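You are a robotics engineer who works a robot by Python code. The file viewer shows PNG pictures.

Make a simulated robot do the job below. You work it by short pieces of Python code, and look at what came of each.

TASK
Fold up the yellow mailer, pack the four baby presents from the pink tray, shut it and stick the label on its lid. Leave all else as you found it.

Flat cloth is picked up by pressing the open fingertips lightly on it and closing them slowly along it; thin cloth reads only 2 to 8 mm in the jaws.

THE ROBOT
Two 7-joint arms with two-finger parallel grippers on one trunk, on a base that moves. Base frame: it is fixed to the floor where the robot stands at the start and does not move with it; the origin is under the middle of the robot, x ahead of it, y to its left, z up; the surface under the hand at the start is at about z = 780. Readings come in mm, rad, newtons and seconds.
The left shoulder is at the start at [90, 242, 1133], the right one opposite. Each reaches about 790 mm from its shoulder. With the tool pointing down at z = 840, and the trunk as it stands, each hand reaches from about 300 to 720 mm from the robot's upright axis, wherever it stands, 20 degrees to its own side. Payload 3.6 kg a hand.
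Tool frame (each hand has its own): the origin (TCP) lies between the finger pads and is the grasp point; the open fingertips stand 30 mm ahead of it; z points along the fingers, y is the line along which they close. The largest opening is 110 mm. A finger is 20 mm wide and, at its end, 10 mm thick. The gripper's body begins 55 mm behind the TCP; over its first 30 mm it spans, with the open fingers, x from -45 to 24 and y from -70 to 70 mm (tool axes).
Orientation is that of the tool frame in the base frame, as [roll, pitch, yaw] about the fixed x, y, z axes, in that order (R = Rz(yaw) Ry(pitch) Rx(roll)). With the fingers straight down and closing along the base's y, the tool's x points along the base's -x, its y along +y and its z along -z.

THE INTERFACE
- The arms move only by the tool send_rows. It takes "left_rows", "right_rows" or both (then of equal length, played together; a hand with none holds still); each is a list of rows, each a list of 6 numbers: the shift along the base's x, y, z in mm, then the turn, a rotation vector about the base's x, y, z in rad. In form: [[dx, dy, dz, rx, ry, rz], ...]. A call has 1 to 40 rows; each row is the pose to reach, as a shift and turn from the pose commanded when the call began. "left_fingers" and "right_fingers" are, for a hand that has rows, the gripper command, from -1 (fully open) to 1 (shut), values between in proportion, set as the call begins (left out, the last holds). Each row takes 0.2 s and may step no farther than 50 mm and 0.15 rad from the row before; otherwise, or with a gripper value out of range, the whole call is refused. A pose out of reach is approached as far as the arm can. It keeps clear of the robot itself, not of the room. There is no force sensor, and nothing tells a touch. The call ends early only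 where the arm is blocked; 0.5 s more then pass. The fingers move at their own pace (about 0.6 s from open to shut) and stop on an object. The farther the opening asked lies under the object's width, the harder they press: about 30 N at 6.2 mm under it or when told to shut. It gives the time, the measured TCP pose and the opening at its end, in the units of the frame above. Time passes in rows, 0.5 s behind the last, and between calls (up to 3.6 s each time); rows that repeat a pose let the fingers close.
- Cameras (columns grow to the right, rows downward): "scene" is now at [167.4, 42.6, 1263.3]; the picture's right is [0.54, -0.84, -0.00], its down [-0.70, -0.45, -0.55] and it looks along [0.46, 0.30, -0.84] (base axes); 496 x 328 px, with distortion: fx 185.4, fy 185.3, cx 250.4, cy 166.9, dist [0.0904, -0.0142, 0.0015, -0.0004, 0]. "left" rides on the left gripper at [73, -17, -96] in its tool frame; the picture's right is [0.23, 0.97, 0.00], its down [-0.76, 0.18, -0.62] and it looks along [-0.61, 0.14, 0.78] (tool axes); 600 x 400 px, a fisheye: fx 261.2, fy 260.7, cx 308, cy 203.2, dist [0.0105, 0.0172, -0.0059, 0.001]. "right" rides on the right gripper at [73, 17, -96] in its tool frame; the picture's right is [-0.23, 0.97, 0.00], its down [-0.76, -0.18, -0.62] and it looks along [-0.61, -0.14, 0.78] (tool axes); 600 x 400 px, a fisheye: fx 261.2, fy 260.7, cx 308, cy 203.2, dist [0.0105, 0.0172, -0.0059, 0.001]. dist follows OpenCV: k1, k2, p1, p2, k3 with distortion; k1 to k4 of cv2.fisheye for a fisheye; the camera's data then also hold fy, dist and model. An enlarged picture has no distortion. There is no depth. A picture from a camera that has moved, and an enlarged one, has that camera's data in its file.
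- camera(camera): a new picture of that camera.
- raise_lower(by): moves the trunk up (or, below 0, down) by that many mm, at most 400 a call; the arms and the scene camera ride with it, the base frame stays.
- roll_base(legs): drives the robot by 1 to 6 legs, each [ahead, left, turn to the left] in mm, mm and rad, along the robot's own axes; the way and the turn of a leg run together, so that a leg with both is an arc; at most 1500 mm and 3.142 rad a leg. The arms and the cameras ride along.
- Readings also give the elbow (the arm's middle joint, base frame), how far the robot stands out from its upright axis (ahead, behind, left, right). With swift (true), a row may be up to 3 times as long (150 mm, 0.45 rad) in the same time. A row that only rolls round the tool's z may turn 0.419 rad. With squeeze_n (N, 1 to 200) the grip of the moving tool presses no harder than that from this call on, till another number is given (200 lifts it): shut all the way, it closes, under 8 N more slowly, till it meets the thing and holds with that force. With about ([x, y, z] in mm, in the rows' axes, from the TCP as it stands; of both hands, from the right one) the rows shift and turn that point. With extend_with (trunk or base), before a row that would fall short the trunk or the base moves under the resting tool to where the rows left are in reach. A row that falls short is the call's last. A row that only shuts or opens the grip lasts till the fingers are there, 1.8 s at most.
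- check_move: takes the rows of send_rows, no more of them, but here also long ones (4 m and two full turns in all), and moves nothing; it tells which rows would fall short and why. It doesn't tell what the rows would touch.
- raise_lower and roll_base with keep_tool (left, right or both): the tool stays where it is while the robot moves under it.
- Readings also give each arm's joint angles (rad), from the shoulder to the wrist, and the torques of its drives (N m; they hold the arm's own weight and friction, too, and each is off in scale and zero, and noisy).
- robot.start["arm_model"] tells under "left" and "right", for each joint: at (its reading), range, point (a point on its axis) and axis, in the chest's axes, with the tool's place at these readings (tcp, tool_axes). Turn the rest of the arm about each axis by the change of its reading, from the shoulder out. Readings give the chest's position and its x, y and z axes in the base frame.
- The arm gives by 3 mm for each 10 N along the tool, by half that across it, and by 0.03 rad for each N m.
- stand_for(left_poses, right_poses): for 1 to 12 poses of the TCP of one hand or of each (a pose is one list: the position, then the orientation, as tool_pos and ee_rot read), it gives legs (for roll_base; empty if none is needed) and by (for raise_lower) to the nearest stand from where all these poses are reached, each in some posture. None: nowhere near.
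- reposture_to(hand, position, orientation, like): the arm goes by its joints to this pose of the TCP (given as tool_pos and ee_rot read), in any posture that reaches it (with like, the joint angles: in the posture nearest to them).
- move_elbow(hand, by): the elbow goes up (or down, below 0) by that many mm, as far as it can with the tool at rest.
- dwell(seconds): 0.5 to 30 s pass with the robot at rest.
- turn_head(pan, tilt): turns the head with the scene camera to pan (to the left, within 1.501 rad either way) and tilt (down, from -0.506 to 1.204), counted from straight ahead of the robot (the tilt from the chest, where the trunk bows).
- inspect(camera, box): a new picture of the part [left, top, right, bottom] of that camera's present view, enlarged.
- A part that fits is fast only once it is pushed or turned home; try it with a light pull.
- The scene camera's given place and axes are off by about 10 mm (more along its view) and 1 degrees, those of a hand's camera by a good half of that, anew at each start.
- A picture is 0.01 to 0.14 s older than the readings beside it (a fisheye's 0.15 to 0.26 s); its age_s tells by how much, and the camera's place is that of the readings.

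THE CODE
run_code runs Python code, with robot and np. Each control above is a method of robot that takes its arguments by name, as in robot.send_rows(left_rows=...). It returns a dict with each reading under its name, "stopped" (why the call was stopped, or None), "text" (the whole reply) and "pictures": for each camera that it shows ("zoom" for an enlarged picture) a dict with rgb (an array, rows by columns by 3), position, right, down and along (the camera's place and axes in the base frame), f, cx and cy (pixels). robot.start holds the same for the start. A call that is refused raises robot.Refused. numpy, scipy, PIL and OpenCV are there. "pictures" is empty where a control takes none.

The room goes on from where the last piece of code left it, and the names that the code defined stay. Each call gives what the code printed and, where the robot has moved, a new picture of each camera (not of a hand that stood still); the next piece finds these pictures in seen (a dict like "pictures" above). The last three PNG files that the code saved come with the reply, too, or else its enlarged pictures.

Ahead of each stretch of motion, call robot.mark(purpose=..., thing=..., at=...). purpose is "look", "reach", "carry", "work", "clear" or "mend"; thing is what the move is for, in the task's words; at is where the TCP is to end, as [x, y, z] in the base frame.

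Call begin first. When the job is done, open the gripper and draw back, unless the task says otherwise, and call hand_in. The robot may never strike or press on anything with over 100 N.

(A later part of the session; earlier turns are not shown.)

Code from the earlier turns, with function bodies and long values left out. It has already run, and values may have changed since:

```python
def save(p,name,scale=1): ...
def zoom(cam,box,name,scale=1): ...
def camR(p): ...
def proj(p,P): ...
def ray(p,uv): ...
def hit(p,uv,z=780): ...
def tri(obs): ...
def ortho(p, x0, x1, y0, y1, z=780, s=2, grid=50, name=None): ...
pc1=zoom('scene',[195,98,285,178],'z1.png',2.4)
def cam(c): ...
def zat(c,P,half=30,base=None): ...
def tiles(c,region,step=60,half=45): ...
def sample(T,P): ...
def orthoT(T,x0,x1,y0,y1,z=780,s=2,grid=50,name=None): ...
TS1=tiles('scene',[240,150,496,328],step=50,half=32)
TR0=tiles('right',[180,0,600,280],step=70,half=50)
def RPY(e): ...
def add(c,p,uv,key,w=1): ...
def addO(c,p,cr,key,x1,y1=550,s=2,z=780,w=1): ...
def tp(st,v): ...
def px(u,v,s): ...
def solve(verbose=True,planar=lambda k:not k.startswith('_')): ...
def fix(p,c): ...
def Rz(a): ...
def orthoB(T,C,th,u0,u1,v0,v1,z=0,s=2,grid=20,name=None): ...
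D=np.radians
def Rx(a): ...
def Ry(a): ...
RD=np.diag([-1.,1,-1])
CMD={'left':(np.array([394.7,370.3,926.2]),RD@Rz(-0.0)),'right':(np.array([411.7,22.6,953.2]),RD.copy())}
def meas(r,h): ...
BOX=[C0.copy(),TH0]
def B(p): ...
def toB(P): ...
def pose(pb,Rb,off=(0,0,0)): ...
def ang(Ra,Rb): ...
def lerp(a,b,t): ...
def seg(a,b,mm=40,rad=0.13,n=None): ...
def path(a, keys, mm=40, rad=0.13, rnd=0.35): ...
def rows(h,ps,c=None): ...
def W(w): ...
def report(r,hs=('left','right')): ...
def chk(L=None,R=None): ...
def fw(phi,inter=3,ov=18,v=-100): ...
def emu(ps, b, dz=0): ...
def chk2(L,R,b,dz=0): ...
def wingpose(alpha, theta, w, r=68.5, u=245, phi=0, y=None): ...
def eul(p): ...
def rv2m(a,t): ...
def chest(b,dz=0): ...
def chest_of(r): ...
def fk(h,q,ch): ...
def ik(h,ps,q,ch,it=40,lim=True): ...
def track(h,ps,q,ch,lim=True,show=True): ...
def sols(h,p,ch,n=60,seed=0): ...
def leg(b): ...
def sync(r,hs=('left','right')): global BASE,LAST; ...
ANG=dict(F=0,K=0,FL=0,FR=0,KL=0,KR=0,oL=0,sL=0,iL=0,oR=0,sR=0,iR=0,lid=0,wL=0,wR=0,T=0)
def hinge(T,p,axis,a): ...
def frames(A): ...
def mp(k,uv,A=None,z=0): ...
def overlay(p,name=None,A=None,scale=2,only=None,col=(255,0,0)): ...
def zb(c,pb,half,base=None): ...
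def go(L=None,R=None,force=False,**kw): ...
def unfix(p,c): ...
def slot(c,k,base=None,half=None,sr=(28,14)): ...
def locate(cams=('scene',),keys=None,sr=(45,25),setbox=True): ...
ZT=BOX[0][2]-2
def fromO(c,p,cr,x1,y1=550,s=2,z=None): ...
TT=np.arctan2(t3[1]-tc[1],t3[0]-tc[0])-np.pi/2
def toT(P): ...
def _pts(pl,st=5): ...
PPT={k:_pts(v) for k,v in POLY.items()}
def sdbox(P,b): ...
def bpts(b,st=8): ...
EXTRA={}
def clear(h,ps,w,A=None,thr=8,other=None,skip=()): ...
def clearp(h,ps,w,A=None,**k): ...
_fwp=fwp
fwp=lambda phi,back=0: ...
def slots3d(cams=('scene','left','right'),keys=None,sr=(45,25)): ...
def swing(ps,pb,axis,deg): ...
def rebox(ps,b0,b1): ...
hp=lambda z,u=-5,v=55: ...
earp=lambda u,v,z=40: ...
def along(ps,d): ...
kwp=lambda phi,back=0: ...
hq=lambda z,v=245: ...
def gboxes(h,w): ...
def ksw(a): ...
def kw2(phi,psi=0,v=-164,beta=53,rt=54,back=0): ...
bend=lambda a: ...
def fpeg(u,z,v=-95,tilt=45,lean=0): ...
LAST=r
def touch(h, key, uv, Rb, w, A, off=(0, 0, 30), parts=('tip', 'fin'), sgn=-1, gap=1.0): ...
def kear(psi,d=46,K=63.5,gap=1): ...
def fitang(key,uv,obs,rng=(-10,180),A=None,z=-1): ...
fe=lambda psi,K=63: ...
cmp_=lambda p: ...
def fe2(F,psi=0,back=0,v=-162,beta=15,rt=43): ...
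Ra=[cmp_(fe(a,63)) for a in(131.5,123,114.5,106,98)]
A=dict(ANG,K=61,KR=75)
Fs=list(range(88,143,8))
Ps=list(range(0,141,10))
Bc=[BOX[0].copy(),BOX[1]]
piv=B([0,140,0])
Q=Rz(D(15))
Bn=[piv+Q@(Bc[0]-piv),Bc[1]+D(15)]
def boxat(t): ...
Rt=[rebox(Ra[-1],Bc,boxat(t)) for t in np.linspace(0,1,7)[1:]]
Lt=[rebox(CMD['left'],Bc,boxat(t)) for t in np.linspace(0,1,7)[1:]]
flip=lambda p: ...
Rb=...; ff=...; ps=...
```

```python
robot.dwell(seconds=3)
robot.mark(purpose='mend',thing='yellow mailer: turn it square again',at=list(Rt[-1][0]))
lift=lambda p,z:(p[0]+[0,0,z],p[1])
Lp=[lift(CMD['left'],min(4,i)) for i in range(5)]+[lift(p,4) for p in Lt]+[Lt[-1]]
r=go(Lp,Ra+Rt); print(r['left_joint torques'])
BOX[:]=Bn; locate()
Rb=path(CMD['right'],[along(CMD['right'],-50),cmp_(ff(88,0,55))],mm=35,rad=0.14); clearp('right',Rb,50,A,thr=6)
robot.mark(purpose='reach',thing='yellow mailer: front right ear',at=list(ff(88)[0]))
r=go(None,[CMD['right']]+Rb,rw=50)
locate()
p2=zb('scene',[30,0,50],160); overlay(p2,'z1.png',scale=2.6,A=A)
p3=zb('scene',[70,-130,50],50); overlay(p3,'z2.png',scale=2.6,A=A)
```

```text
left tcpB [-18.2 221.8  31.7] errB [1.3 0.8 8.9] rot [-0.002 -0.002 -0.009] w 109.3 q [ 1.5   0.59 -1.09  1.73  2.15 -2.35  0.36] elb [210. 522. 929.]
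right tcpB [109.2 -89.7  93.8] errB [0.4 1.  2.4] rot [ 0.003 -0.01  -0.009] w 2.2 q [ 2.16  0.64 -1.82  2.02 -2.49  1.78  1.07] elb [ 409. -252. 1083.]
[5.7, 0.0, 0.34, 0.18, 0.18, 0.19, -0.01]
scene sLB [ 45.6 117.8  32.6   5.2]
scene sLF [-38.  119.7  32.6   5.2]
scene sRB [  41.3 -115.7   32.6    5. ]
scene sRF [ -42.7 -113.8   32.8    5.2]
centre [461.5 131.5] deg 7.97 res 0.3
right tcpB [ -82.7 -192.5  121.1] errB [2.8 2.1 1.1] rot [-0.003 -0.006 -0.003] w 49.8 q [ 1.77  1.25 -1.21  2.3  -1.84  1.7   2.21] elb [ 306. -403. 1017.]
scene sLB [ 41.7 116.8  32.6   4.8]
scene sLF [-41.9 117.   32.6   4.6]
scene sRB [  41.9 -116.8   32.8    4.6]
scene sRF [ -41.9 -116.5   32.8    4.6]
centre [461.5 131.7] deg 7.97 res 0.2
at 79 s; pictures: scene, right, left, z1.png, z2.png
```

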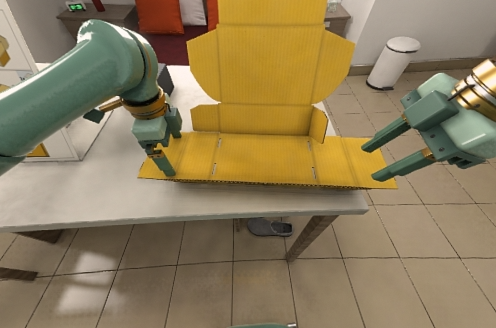

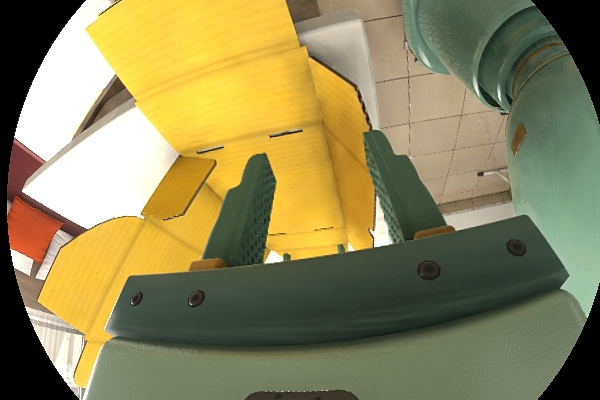

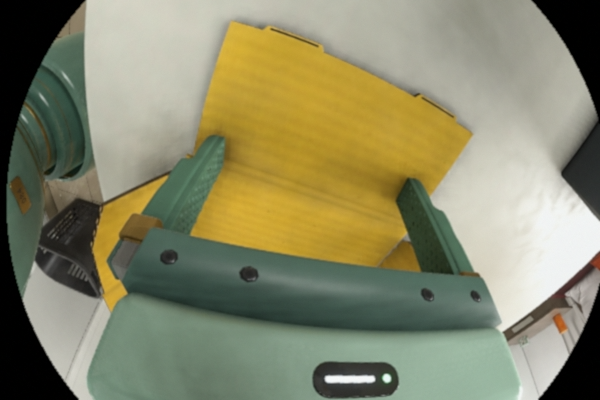

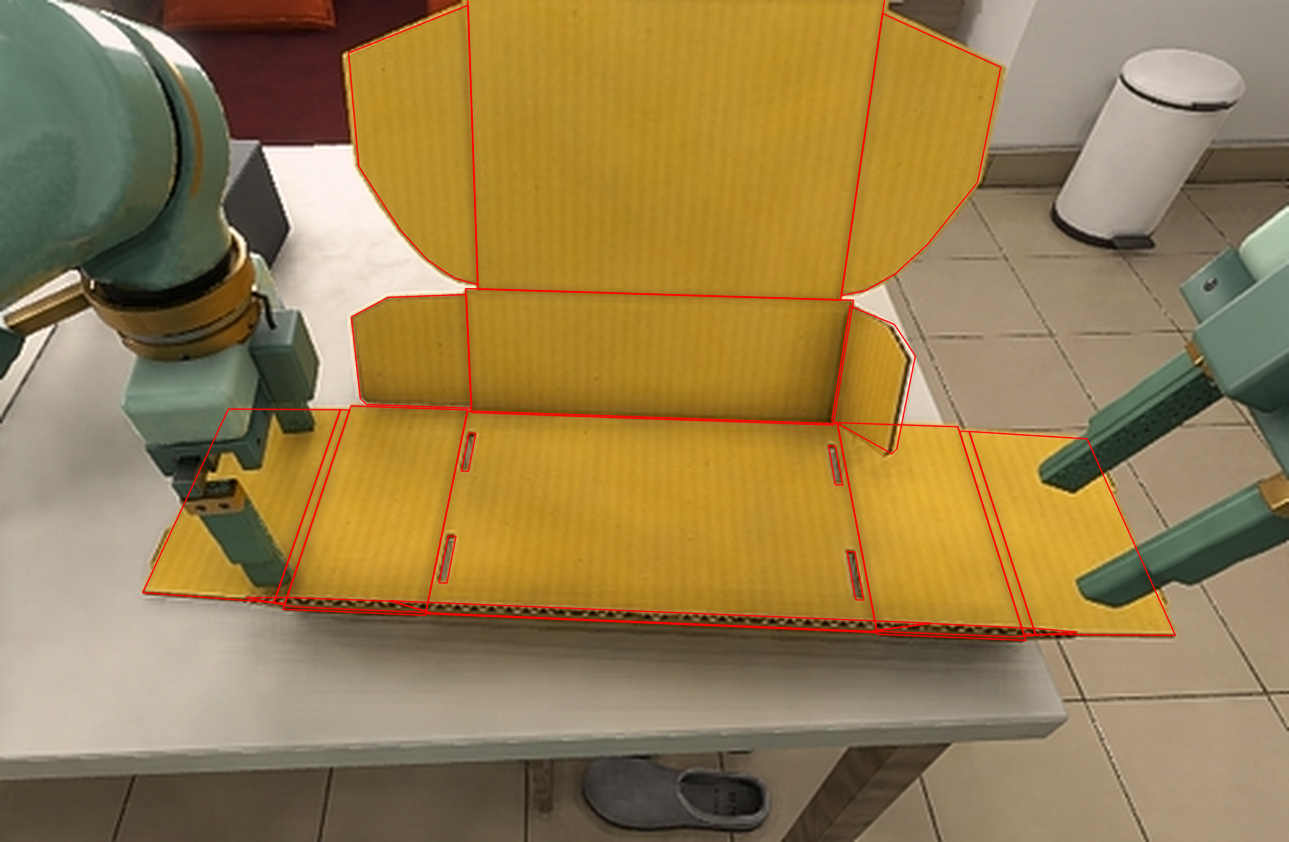

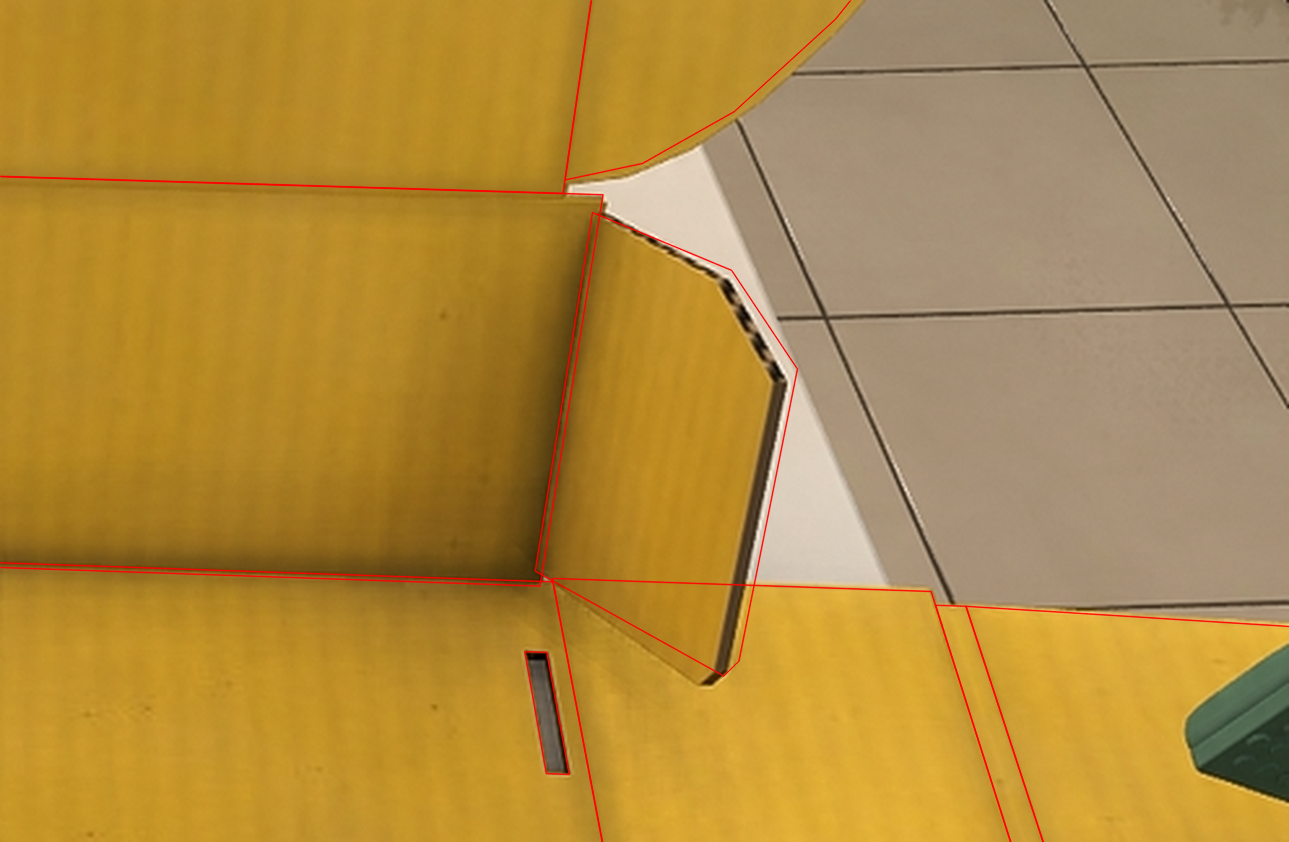

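```python
ANG.update(K=62,KR=78)
cmp_=lambda p:(p[0]-Rz(BOX[1])@np.array([2.3,1.5,1.0]),p[1])
Rr=[cmp_(ff(86,0,b)) for b in(50,30,12,0)]; clearp('right',Rr,90,thr=6)
r=go(None,Rr,rw=90)
robot.mark(purpose='work',thing='yellow mailer: crease the front wall deeply',at=list(ff(141)[0]))
Rr=[cmp_(ff(f)) for f in(86,86,86,92,100,108,116,124,131,137,141,141)]
r=go(None,Rr,rw=0); print(r['right_joint torques'])
p2=zb('scene',[-30,0,50],160); overlay(p2,'z1.png',scale=2.6,A=dict(ANG,F=139))
```

```text
right tcpB [ -84.5 -173.7   69.1] errB [1.8 1.  0.5] rot [-0.003 -0.002 -0.   ] w 89.8 q [ 1.7   1.22 -1.32  2.35 -1.96  1.52  2.33] elb [ 314. -400. 1000.]
right tcpB [ -24.  -173.7   45.7] errB [2.3 1.  3.2] rot [-0.008 -0.021 -0.   ] w 2.6 q [ 1.73  0.78 -1.56  1.38 -1.61  2.25  1.7 ] elb [ 396. -290.  982.]
[11.29, 0.3, 5.56, -0.13, 0.03, -0.7, 0.25]
at 83 s; pictures: scene, right, z1.png
```

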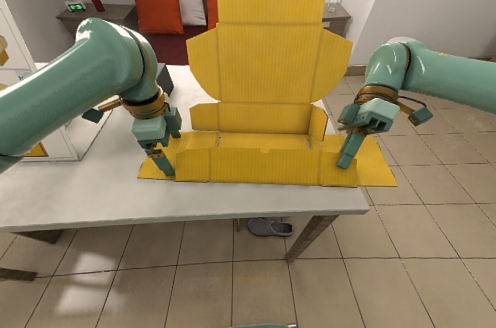

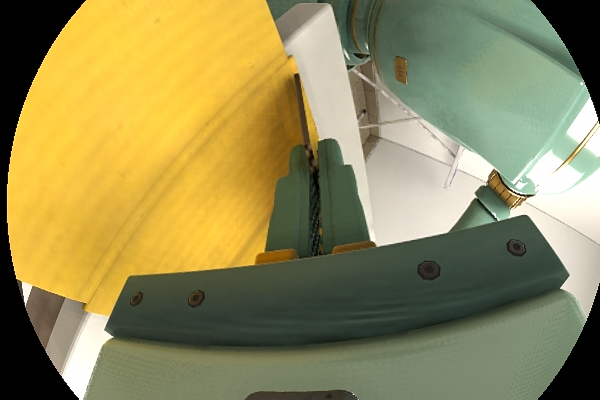

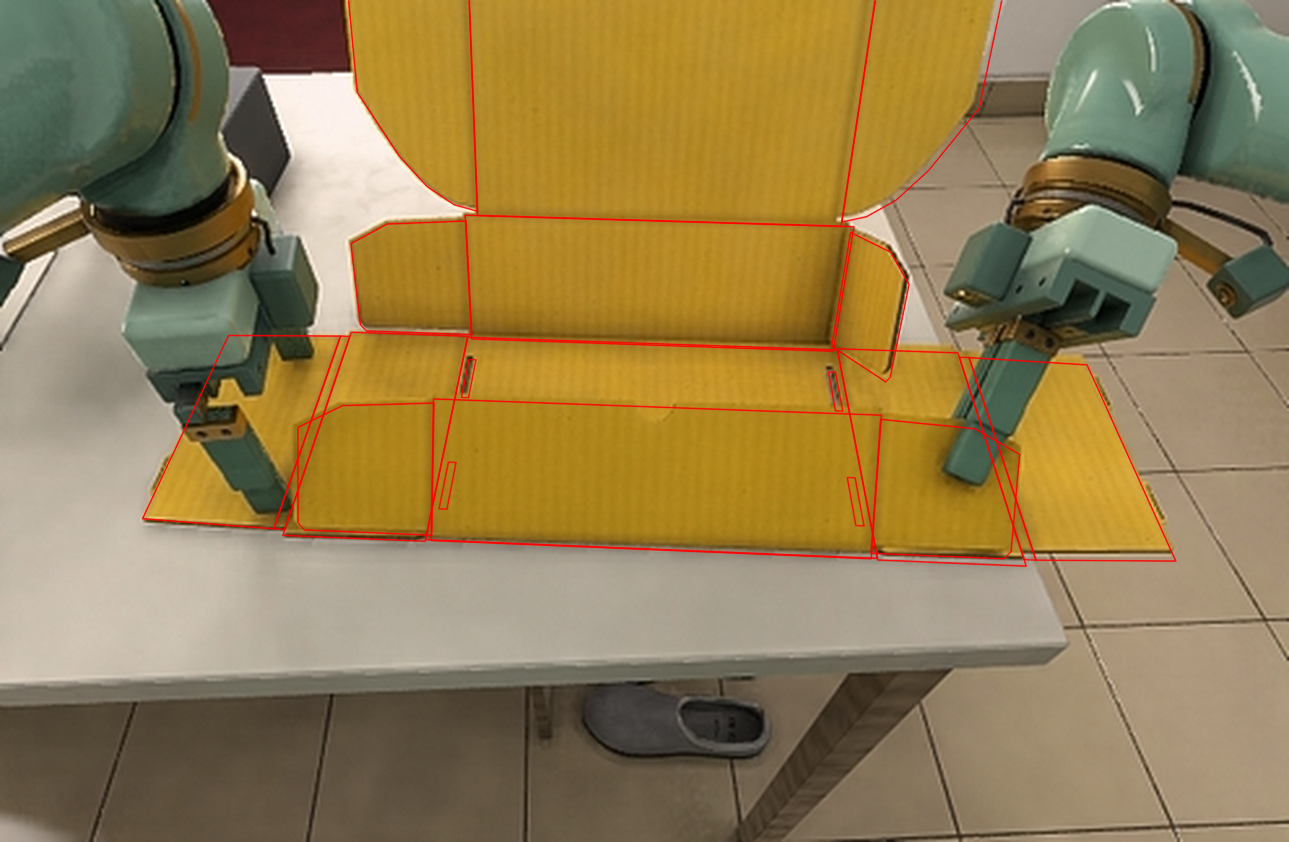

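```python
g=CMD['right']
r=go(None,[swing(g,(-77,0,-1),(0,1,0),3)]*2)
robot.dwell(seconds=2.5)
g=CMD['right']
Rr=[swing(g,(-77,0,-1),(0,1,0),-a) for a in np.linspace(0,61,9)[1:]]
r=go(None,Rr)
locate(keys=['sLB','sRB'])
g=CMD['right']; m=meas(r,'right'); print(toB(m[0]+m[1][:,2]*30), m[1]@np.eye(3))
e=np.array([-np.cos(D(83)),0,np.sin(D(83))])
robot.mark(purpose='work',thing='yellow mailer: fold the front right ear in',at=list(ff(83,140)[0]))
off=m[0]-g[0]
Rr=[lift(swing(m,(-79,-120,-1),e,a),0) for a in np.linspace(0,141,18)[1:]]; Rr=[(p[0]-off,p[1]@m[1].T@g[1]) for p in Rr]
r=go(None,Rr)
p2=zb('scene',[-30,0,50],160); overlay(p2,'z1.png',scale=2.6,A=dict(ANG,F=83,FR=139))
```

```text
right tcpB [ -21.3 -175.7   45.6] errB [ 2.7 -1.   5.8] rot [-0.006 -0.02  -0.001] w 3.7 q [ 1.73  0.76 -1.58  1.33 -1.61  2.3   1.66] elb [ 401. -281.  977.]
right tcpB [ -85.6 -174.7   69.3] errB [1.4 0.1 4.2] rot [ 0.008 -0.001 -0.002] w 1.9 q [ 1.67  1.25 -1.31  2.38 -2.    1.48  2.36] elb [ 307. -403. 1001.]
scene sLB [ 43.9 117.8  32.6   4.8]
scene sRB [  45.3 -116.    32.8    4.8]
centre [464.2 132.7] deg 8.3 res 0.2
[ -85.98380736 -163.36955623   41.82927873] [[ 0.17183715 -0.98323047  0.06107246]
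 [-0.90919268 -0.13441972  0.39408122]
 [-0.37926332 -0.12324443 -0.91704425]]
right tcpB [-53.3 -78.9  72.5] errB [ 0.2 -0.3  2.8] rot [0.001 0.011 0.001] w 1.9 q [ 2.16  0.4  -1.85  1.81 -1.96  2.04 -0.11] elb [ 421. -176. 1093.]
at 92 s; pictures: scene, right, z1.png
```

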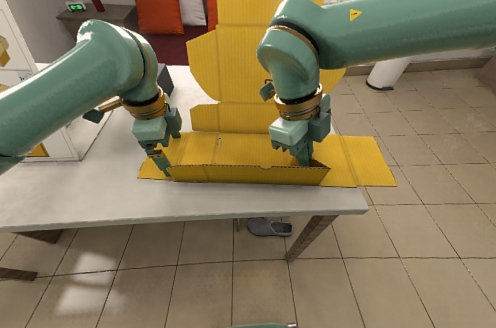

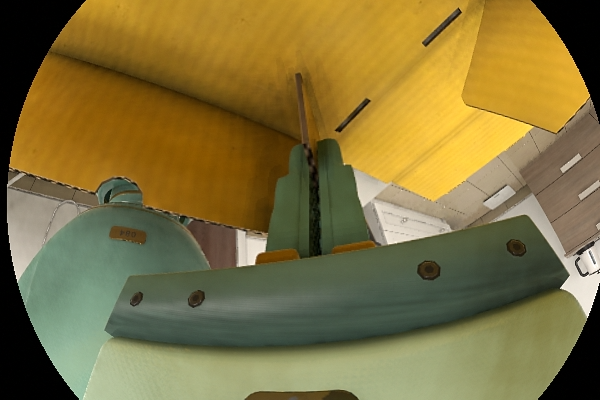

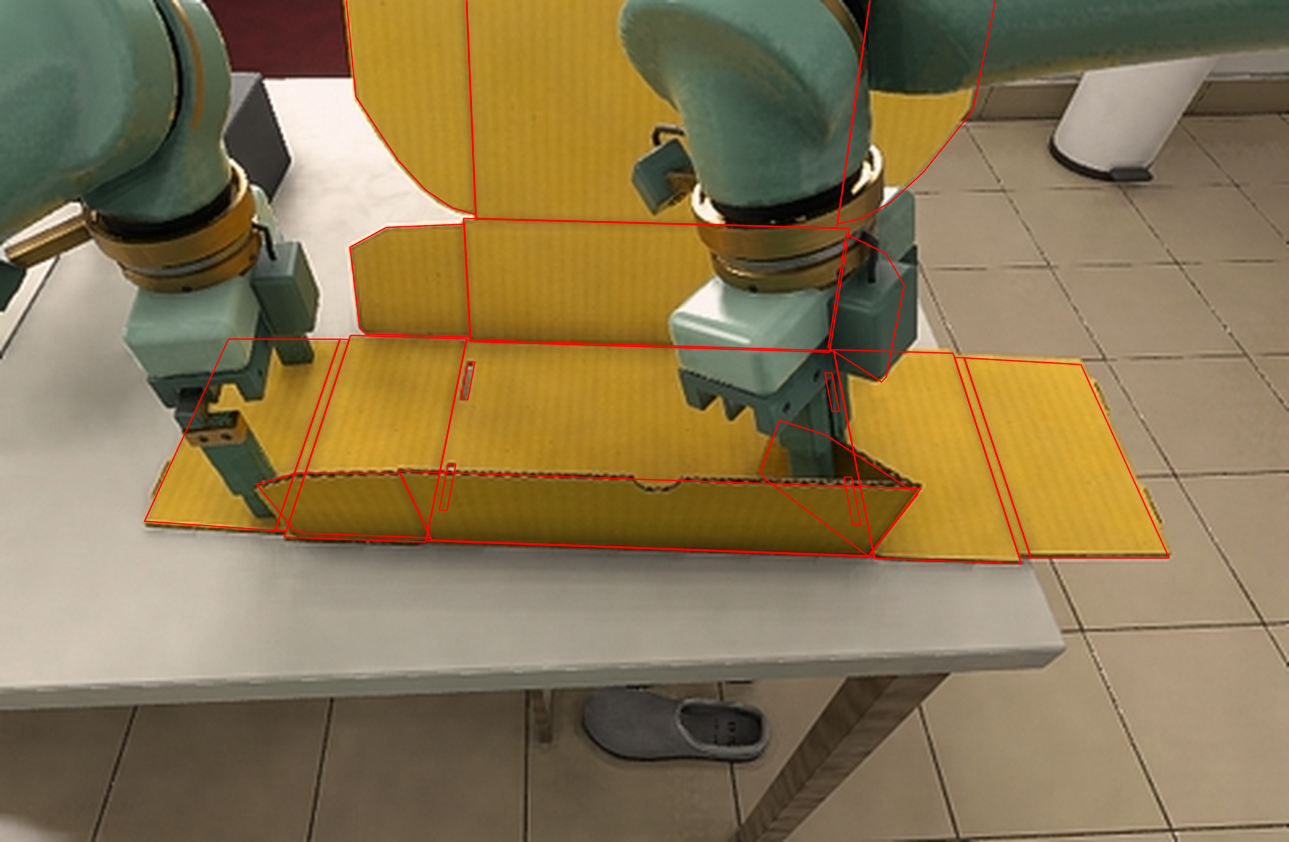

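```python
ANG.update(F=79,FR=79)
RA=Rz(np.pi)@RD   # tool down, camera away from the robot
def rfl(v,z,theta,u=-15,off=(0,0,30),lean=0): return pose([u,v,z],Ry(-D(lean))@Rx(D(theta))@RA,off)
g=CMD['right']; e=np.array([-np.cos(D(83)),0,np.sin(D(83))])
Ra=[swing(g,(-79,-120,-1),e,-a) for a in (8.4,16.8,25.2,33.6,42)]
Rb=path(Ra[-1],[along(Ra[-1],-55),rfl(-230,85,35),rfl(-305,5,85),rfl(-298,-1,90),rfl(-257,-1,90)],mm=35,rad=0.14); print(len(Rb))
clearp('right',Rb,45,thr=6)
chk(None,Ra+Rb)
def mir(p):
    # mirror a right-hand pose across the box's middle
    M=np.diag([1.,-1,1]); Rb_=Rz(-BOX[1])@p[1]; return pose(M@toB(p[0]),M@Rb_@M)
fl=lambda psi,back=0,F=81:mir(flip(fe2(F,psi,back,beta=8,v=-165,rt=43)))
kl=lambda psi,back=0,K=63:mir(flip(kw2(K,psi,v=-172,beta=33,rt=50,back=back)))
La=path(CMD['left'],[lift(CMD['left'],60),fl(0,55),fl(0)],mm=30,rad=0.14); print('La',len(La)); clearp('left',La,50,thr=6,skip=('iL','oL','sL'))
Ps=list(np.arange(0,147,14.6)); print('front ear'); clearp('left',[fl(a) for a in Ps],3,[dict(ANG,F=81,FL=a) for a in Ps],skip=('FL',),thr=8)
Lb=path(fl(105),[fl(105,55),kl(0,50),kl(0)],mm=30,rad=0.14); print('Lb',len(Lb)); clearp('left',Lb,45,dict(ANG,FL=85),thr=6)
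print('back ear'); clearp('left',[kl(a) for a in Ps],3,[dict(ANG,K=63,FL=85,KL=a) for a in Ps],skip=('KL',),thr=8)
ps=La[::3]+[fl(a) for a in Ps[::2]]+Lb[::2]+[kl(a) for a in Ps]
chk(ps,[Rb[-1]])
track('left',[La[-1],fl(146),fl(105),kl(0),kl(70),kl(146)],LAST['left_joint angles'],chest_of(LAST));
```

```text
15
0 [('FR', 'tip+', -1.2)]
10 [('iR', 'tip+', 4.3)]
every row is in reach
La 8
front ear
10 [('F', 'fin+', 6.7)]
Lb 18
0 [('FL', 'tip-', 1.4)]
10 [('wL', 'body', 1.5)]
11 [('wL', 'body', -9.6)]
12 [('wL', 'body', -13.1)]
13 [('wL', 'body', 0.6)]
17 [('wL', 'sens', 0.5)]
back ear
0 [('wL', 'sens', 0.5)]
1 [('wL', 'sens', 3.0)]
10 [('lid', 'body', -7.8)]
left hand would fall short: row 15, 16, 17, 18, 19 (row 15: joint 5 at its end (1 is at the shoulder); short by 6.0 mm and 0.07 rad; another posture of the arm reaches the last pose; with extend_with the robot looks for a place from which the rows are in reach)
0 [ 1.47  0.68 -1.03  2.21  2.14 -2.25  0.5 ] err 0.0 elbow [185. 543. 930.] wrist [ 317.  309. 1038.]
1 [ 1.6   0.23 -1.18  1.86  2.54 -2.84 -1.45] err 0.0 elbow [275. 428. 943.] wrist [ 379.  178. 1045.]
2 [ 1.61  0.33 -1.14  1.81  2.41 -2.62 -1.06] err 0.0 elbow [262. 457. 948.] wrist [ 403.  225. 1050.]
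3 [ 1.82  0.05 -1.24  0.18  2.84 -2.52 -0.3 ] err 0.109 elbow [ 301.  377. 1006.] wrist [582. 442. 989.]
4 [ 1.97 -0.22 -1.01  0.05  1.95 -2.15  0.61] err 0.324 elbow [ 306.  296. 1058.] wrist [ 594.  316. 1070.]
5 [ 1.94 -0.38 -1.42  0.05  2.04 -2.35  1.98] err 0.278 elbow [ 300.  241. 1038.] wrist [ 588.  216. 1046.]
at 92 s; pictures: scene
```

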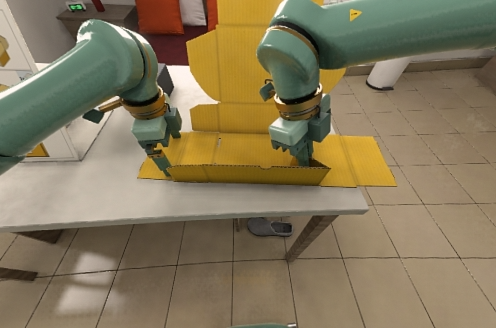

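```python
kl=lambda psi,back=0,K=77:mir(flip(kw2(K,psi,v=-172,beta=44,rt=48,back=back)))
Rb=path(Ra[-1],[along(Ra[-1],-55),rfl(-235,85,35),rfl(-312,10,85),rfl(-302,-1,90),rfl(-257,-1,90)],mm=35,rad=0.14); clearp('right',Rb,45,thr=6)
Lb=path(fl(105),[fl(105,55),kl(0,55,K=92),kl(0,45),kl(0)],mm=30,rad=0.14); print('Lb',len(Lb)); clearp('left',Lb,60,dict(ANG,FL=85),thr=6)
Ps=list(np.arange(0,143,14.2))
print('back ear'); clearp('left',[kl(a) for a in Ps],3,[dict(ANG,K=77,FL=85,KL=a) for a in Ps],skip=('KL',),thr=8)
def kh(K,up=0,beta=6,d=51):
    # deep pinch on the folded back left ear; at K=87 the tips stand on the floor
    p=pose([79-d,120,1+up],Ry(-D(beta))@RD,(0,0,30)); return swing(p,(79,0,-1),(0,-1,0),K-87)
print('hold'); clearp('left',[kh(k) for k in(62,75,87)],3,[dict(ANG,K=k,FL=85,KL=90) for k in(62,75,87)],skip=('KL',),thr=8)
ps=La[::3]+[fl(a) for a in (0,50,100,146)]+Lb[::2]+[kl(a) for a in Ps]+[kl(90),kh(70),kh(87)]
chk(ps,[Rb[-1]])
track('left',[La[-1],fl(146),fl(105),kl(0),kl(70),kl(142),kl(90),kh(70),kh(87)],LAST['left_joint angles'],chest_of(LAST));
```

```text
0 [('FR', 'tip+', -0.9)]
Lb 19
back ear
10 [('lid', 'body', 3.4)]
hold
2 [('floor', 'tip+', -0.9), ('oL', 'tip+', -1.0), ('table', 'tip+', 1.0)]
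every row is in reach
0 [ 1.47  0.68 -1.03  2.21  2.14 -2.25  0.5 ] err 0.0 elbow [185. 543. 930.] wrist [ 317.  309. 1038.]
1 [ 1.6   0.23 -1.18  1.86  2.54 -2.84 -1.45] err 0.0 elbow [275. 428. 943.] wrist [ 379.  178. 1045.]
2 [ 1.61  0.33 -1.14  1.81  2.41 -2.62 -1.06] err 0.0 elbow [262. 457. 948.] wrist [ 403.  225. 1050.]
3 [ 1.62  0.39 -1.03  0.85  2.56 -2.03 -0.46] err 0.0 elbow [253. 476. 955.] wrist [541. 472. 982.]
4 [ 1.71  0.67 -1.33  1.97  1.57 -1.56  1.34] err 0.0 elbow [204. 541. 980.] wrist [ 375.  312. 1025.]
5 [ 2.07 -0.12 -1.86  1.22  2.18 -2.26  2.83] err 0.0 elbow [ 305.  321. 1066.] wrist [ 473.   92. 1010.]
6 [ 1.82  0.49 -1.46  1.95  1.6  -1.87  1.93] err 0.0 elbow [ 245.  499. 1003.] wrist [ 373.  241. 1028.]
7 [ 1.85  0.24 -1.52  1.21  2.39 -2.12  1.61] err 0.0 elbow [ 284.  431. 1010.] wrist [ 519.  262. 1014.]
8 [ 1.79  0.38 -1.49  1.59  1.99 -1.9   1.71] err 0.0 elbow [263. 471. 993.] wrist [ 452.  252. 1002.]
at 92 s; pictures: scene
```

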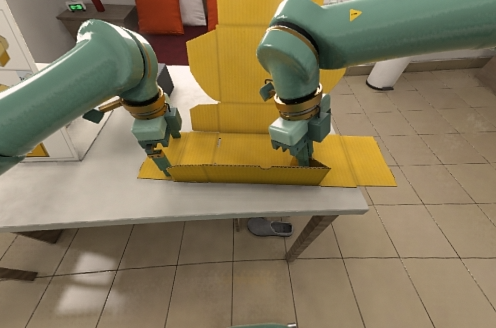

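```python
pcf=fix(pc1,'scene')
cBL=hit(pcf,[px(172,597,2.4)],ZT)[0]; cBR=fromO('scene',TS1[0],(23,1018),880)
ex=(cBL-cBR)/np.linalg.norm(cBL-cBR); d=ray(pcf,[px(363,42,2.4)])[0]; t=((cBL-pcf['position'])@ex)/(d@ex); cTL=pcf['position']+t*d
print(cBL,cBR,cTL,toT(cBL),toT(cBR),toT(cTL))
up=cTL-cBL; back=np.array([up[0],up[1],0])
card=np.array([cBR+ex*a+up*b for a in np.linspace(0,np.linalg.norm(cBL-cBR),25) for b in np.linspace(0,1,30)])
sup=np.array([cBR+ex*a+up*0.6*(1-b)+b*(back/np.linalg.norm(back))*190 for a in (0,30,60,200,340) for b in np.linspace(0,1,20)])
EXTRA['card']=np.r_[card,sup]
dF=fromO('right',TR0[0],(148,214),700); print('dispenser front right',dF,toT(dF))
EXTRA['disp']=np.array([dF+Rz(TT)@np.array([a,b,z]) for a in np.linspace(0,120,13) for b in np.linspace(0,130,14) for z in(0,35,70)])
def armclear(h,ps,q,ch):
    cur=fk(h,q,ch)[:2]; out=[]
    for p in ps:
        for s in seg(cur,p,25,0.1): q,e=ik(h,s,q,ch,it=12)
        cur=p; P=fk(h,q,ch)[2]; S=np.linspace(P[3],P[5],12)
        out.append(round(float(min(np.linalg.norm(EXTRA['card']-s,axis=1).min() for s in S))))
    return out
print(armclear('left',[La[-1],fl(146),fl(105)]+Lb[::3]+[kl(0),kl(20),kl(40),kl(70)],LAST['left_joint angles'],chest_of(LAST)))
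clearp('left',La+Lb+[kl(a) for a in Ps],60,thr=25,skip=tuple(PPT))
```

```text
[279.50886168 963.42584766 779.65939391] [371.95071914 549.19205643 779.65939391] [ 425.88325932  996.0912687  1041.58615264] [ 144.42294066 1052.42548053    0.        ] [143.8332928  628.00259811   0.        ] [ 294.39777389 1052.2171215   261.92675872]
dispenser front right [600.16249227 459.23027877 779.65939391] [346.78075439 490.21267587   0.        ]
[232, 210, 205, 213, 219, 204, 171, 124, 79, 100, 100, 119, 170, 222]
0 [('table', 'tip+', 20.1)]
22 [('card', 'wrist', 24.3)]
23 [('card', 'wrist', 9.1)]
24 [('card', 'wrist', 10.4)]
25 [('card', 'wrist', 23.6)]
at 92 s; pictures: none, as the robot has not moved
```

```python
robot.mark(purpose='reach',thing='yellow mailer: right flap',at=list(Rb[-1][0]))
r=go(None,Ra)
r=go(None,[CMD['right']]+[(p[0]-Rz(BOX[1])@np.array([1.5,0.5,1.5]),p[1]) for p in Rb],rw=45)
locate(keys=['sLB','sRB'])
p2=zb('scene',[0,-60,40],120); overlay(p2,'z1.png',scale=2.6); print(r['left_joint torques'])
p3=zb('right',[-15,-250,0],150); overlay(p3,'z2.png',scale=1.5)
```

```text
right tcpB [ -33.5 -112.4   73.2] errB [ 1.1 -0.4  1.2] rot [0.    0.014 0.005] w 1.9 q [ 2.04  0.61 -1.71  1.76 -1.9   2.01  0.42] elb [ 412. -241. 1057.]
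right tcpB [ -13.3 -287.7   -2.6] errB [ 3.2 -0.2 -0.1] rot [ 0.003 -0.001 -0.005] w 44.8 q [ 1.25  1.23 -1.51  1.34 -0.44  1.63 -1.09] elb [ 290. -405.  939.]
scene sLB [ 40.7 116.6  32.4   4.6]
scene sRB [  42.6 -116.9   32.6    4.6]
centre [464.2 132.2] deg 8.76 res 0.1
[6.64, 0.16, 0.44, 0.57, 0.13, 0.09, -0.27]
at 98 s; pictures: scene, right, z1.png, z2.png
```

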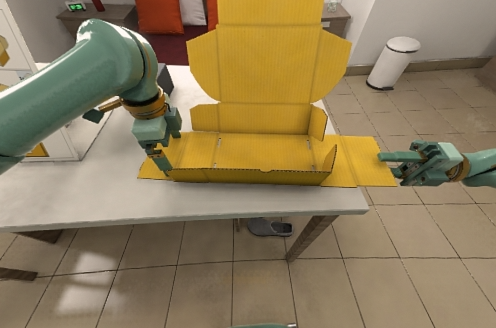

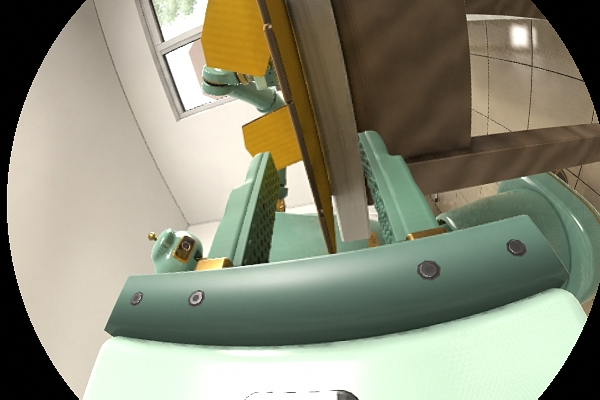

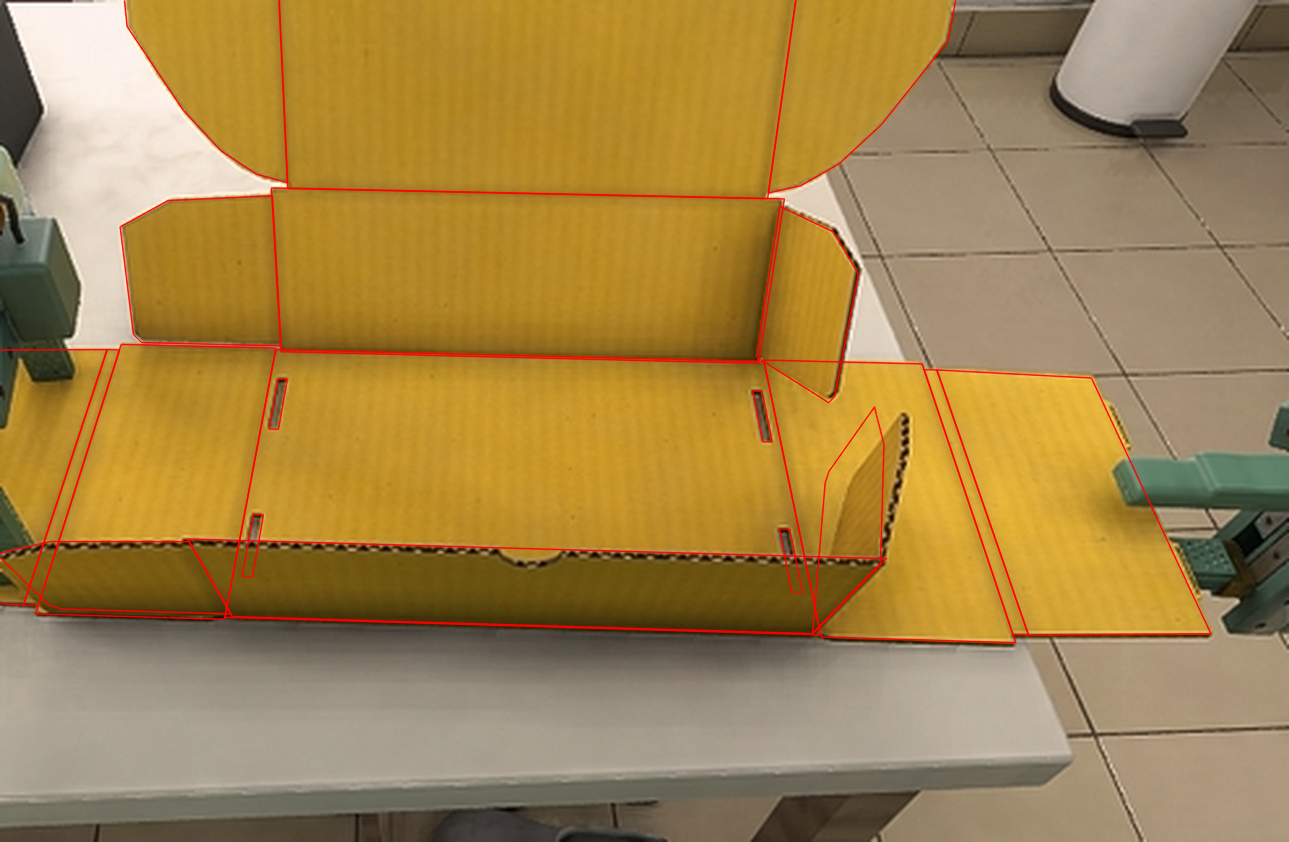

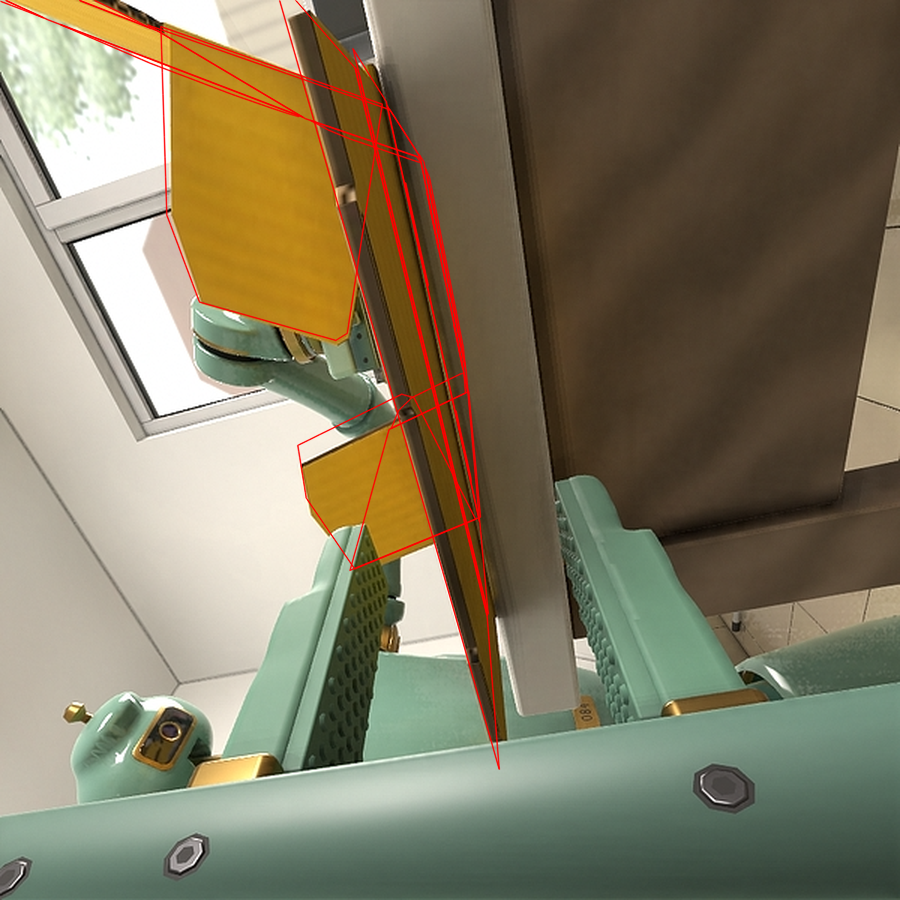

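```python
ps=fix(cam('scene'),'scene'); overlay(ps,'s.png',scale=2.6)
pl=fix(cam('left'),'left'); overlay(pl,'l.png',scale=1.5)
pr=fix(cam('right'),'right'); overlay(pr,'r.png',scale=1.5)
for h in('left','right'): print(h,toB(CMD[h][0]).round(1),toB(meas(LAST,h)[0]).round(1))
print([k for k in LAST.keys()])
```

```text
left [ -3.4 220.9  22.8] [ -2.3 221.7  31.7]
right [ -18.7 -286.9   -2.5] [ -15.5 -287.1   -2.6]
['stopped', 'text', 'clock', 'left_tool_pos', 'left_ee_rot', 'left_width', 'left_joint angles', 'left_joint torques', 'left_elbow', 'right_tool_pos', 'right_ee_rot', 'right_width', 'right_joint angles', 'right_joint torques', 'right_elbow', "right joints allow a turn about the tool's z of", 'trunk travel left (down, up)', 'robot x, y, heading', 'stands out', 'chest position', 'chest axes', 'head pan, tilt', 'pictures']
at 98 s; pictures: s.png, l.png, r.png
```

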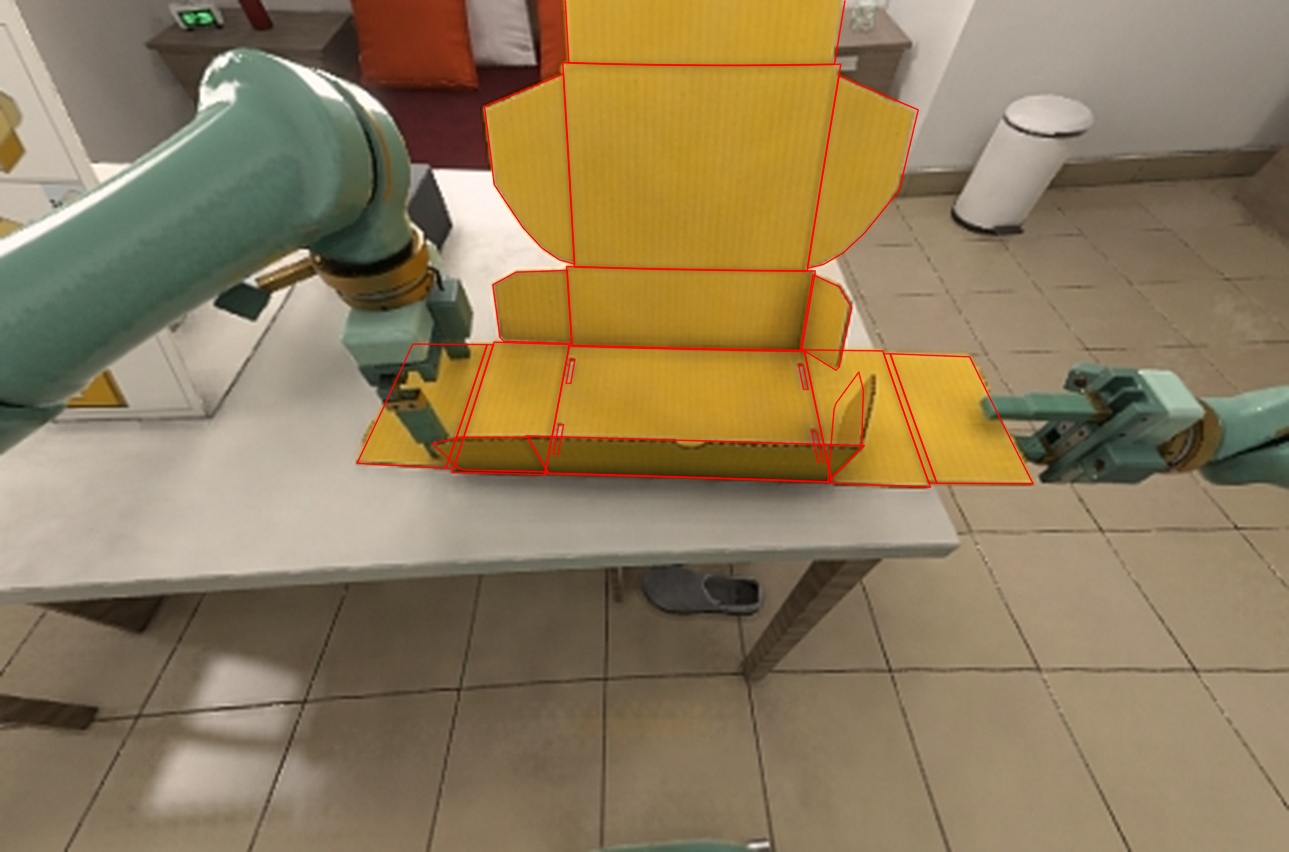

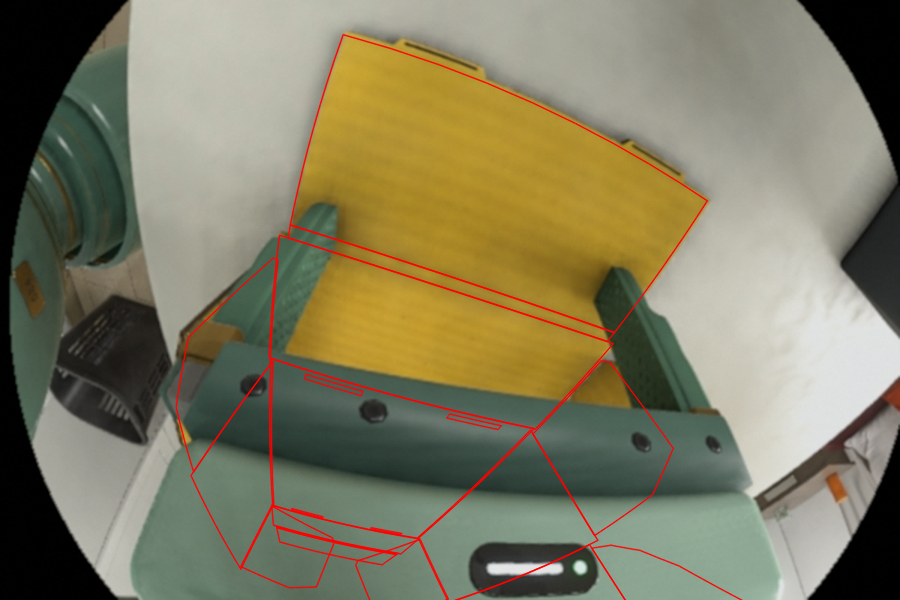

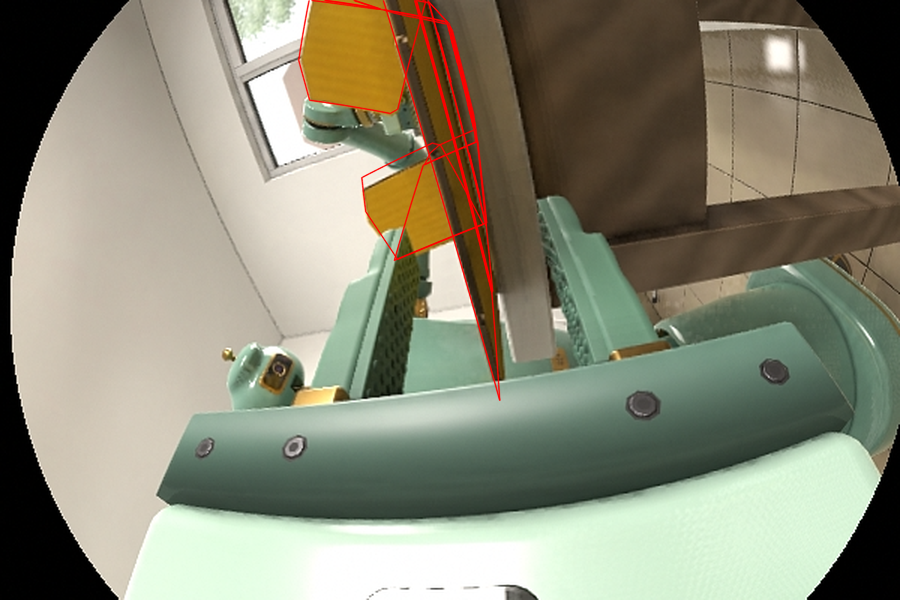

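```python
z=zb('scene',(-40,-130,40),38); save(z,'z.png') if False else None
overlay(z,'z.png',scale=1.5)
print(z['rgb'].shape)
Lc=CMD['left']
p_up=lift(Lc,70)
pre=fl(0,55,F=79); 
print(toB(pre[0]),toB(fl(0,0,79)[0]))
print((Rz(-BOX[1])@pre[1]).round(2)); print((Rz(-BOX[1])@Lc[1]).round(2))
```

```text
(324, 496, 3)
[-103.26571151  176.82971358  123.83626358] [-92.87334846 169.17519303  70.37219054]
[[ 0.03  0.98  0.19]
 [ 0.99 -0.   -0.14]
 [-0.14  0.19 -0.97]]
[[-0.14  0.99 -0.  ]
 [ 0.99  0.14  0.  ]
 [ 0.   -0.   -1.  ]]
at 98 s; pictures: z.png
```

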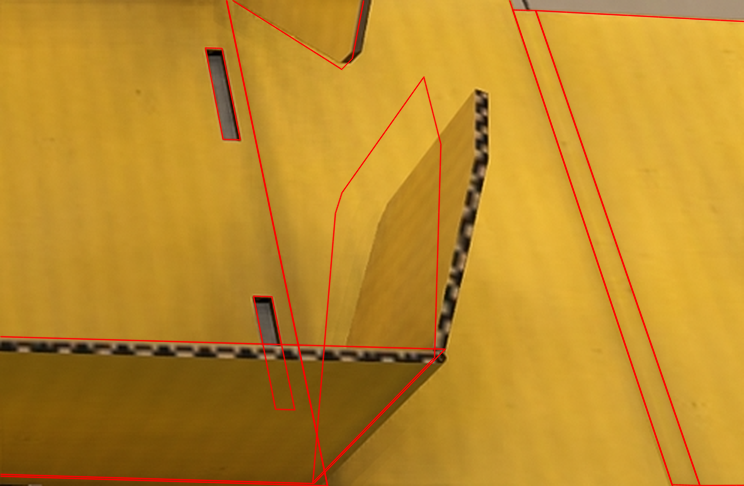

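```python
ANG['FR']=70
L1=path(Lc,[lift(Lc,85),fl(0,62,F=80),fl(0,12,F=80)],mm=40)+[fl(0,0,F=80)]
print(len(L1)); 
for p in L1: print(toB(p[0]).round())
clearp('left',L1,[110,80]+[50]*(len(L1)-2),skip=('iL','sL','oL'))
psis=np.arange(0,147,7.3)
L2=[fl(a,0,F=80) for a in psis[1:]]
clearp('left',L2,2,A=[dict(ANG,FL=a,F=80) for a in psis[1:]],skip=('FL',))
chk(L=L1+L2)
```

```text
7
[ -3. 221.  61.]
[ -8. 219.  98.]
[-37. 206. 116.]
[-71. 191. 124.]
[-100.  176.  119.]
[-94. 171.  82.]
[-92. 169.  71.]
19 [('F', 'fin+', 7.1)]
every row is in reach
at 98 s; pictures: scene
```

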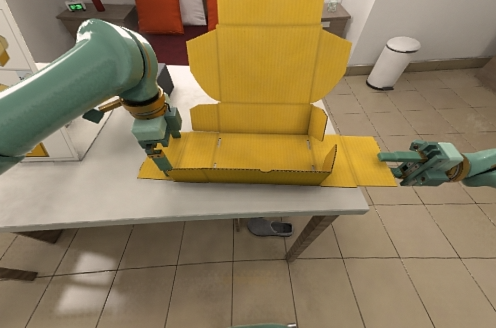

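```python
robot.mark(purpose='work',thing='yellow mailer: hold the right side flap',at=CMD['right'][0].round().tolist())
r=go(R=[CMD['right']],rw=0)
robot.mark(purpose='reach',thing='yellow mailer: front left ear',at=L1[-1][0].round().tolist())
r=go(L=L1,lw=50)
pl=fix(r['pictures']['left'],'left') if 'left' in r['pictures'] else fix(cam('left'),'left')
overlay(fix(cam('left'),'left'),'l.png',scale=1.5); overlay(fix(cam('scene'),'scene'),'s.png',scale=2.6)
```

```text
right tcpB [ -14.9 -286.4   -0.9] errB [3.8 0.5 1.6] rot [ 0.008 -0.002 -0.007] w 2.0 q [ 1.24  1.22 -1.51  1.34 -0.44  1.63 -1.1 ] elb [ 290. -405.  939.]
left tcpB [-91.2 169.2  71.4] errB [0.4 0.1 0.8] rot [-0.002  0.004 -0.001] w 49.9 q [ 1.48  0.68 -1.04  2.23  2.13 -2.24  0.53] elb [187. 544. 933.]
at 100 s; pictures: scene, right, left, l.png, s.png
```

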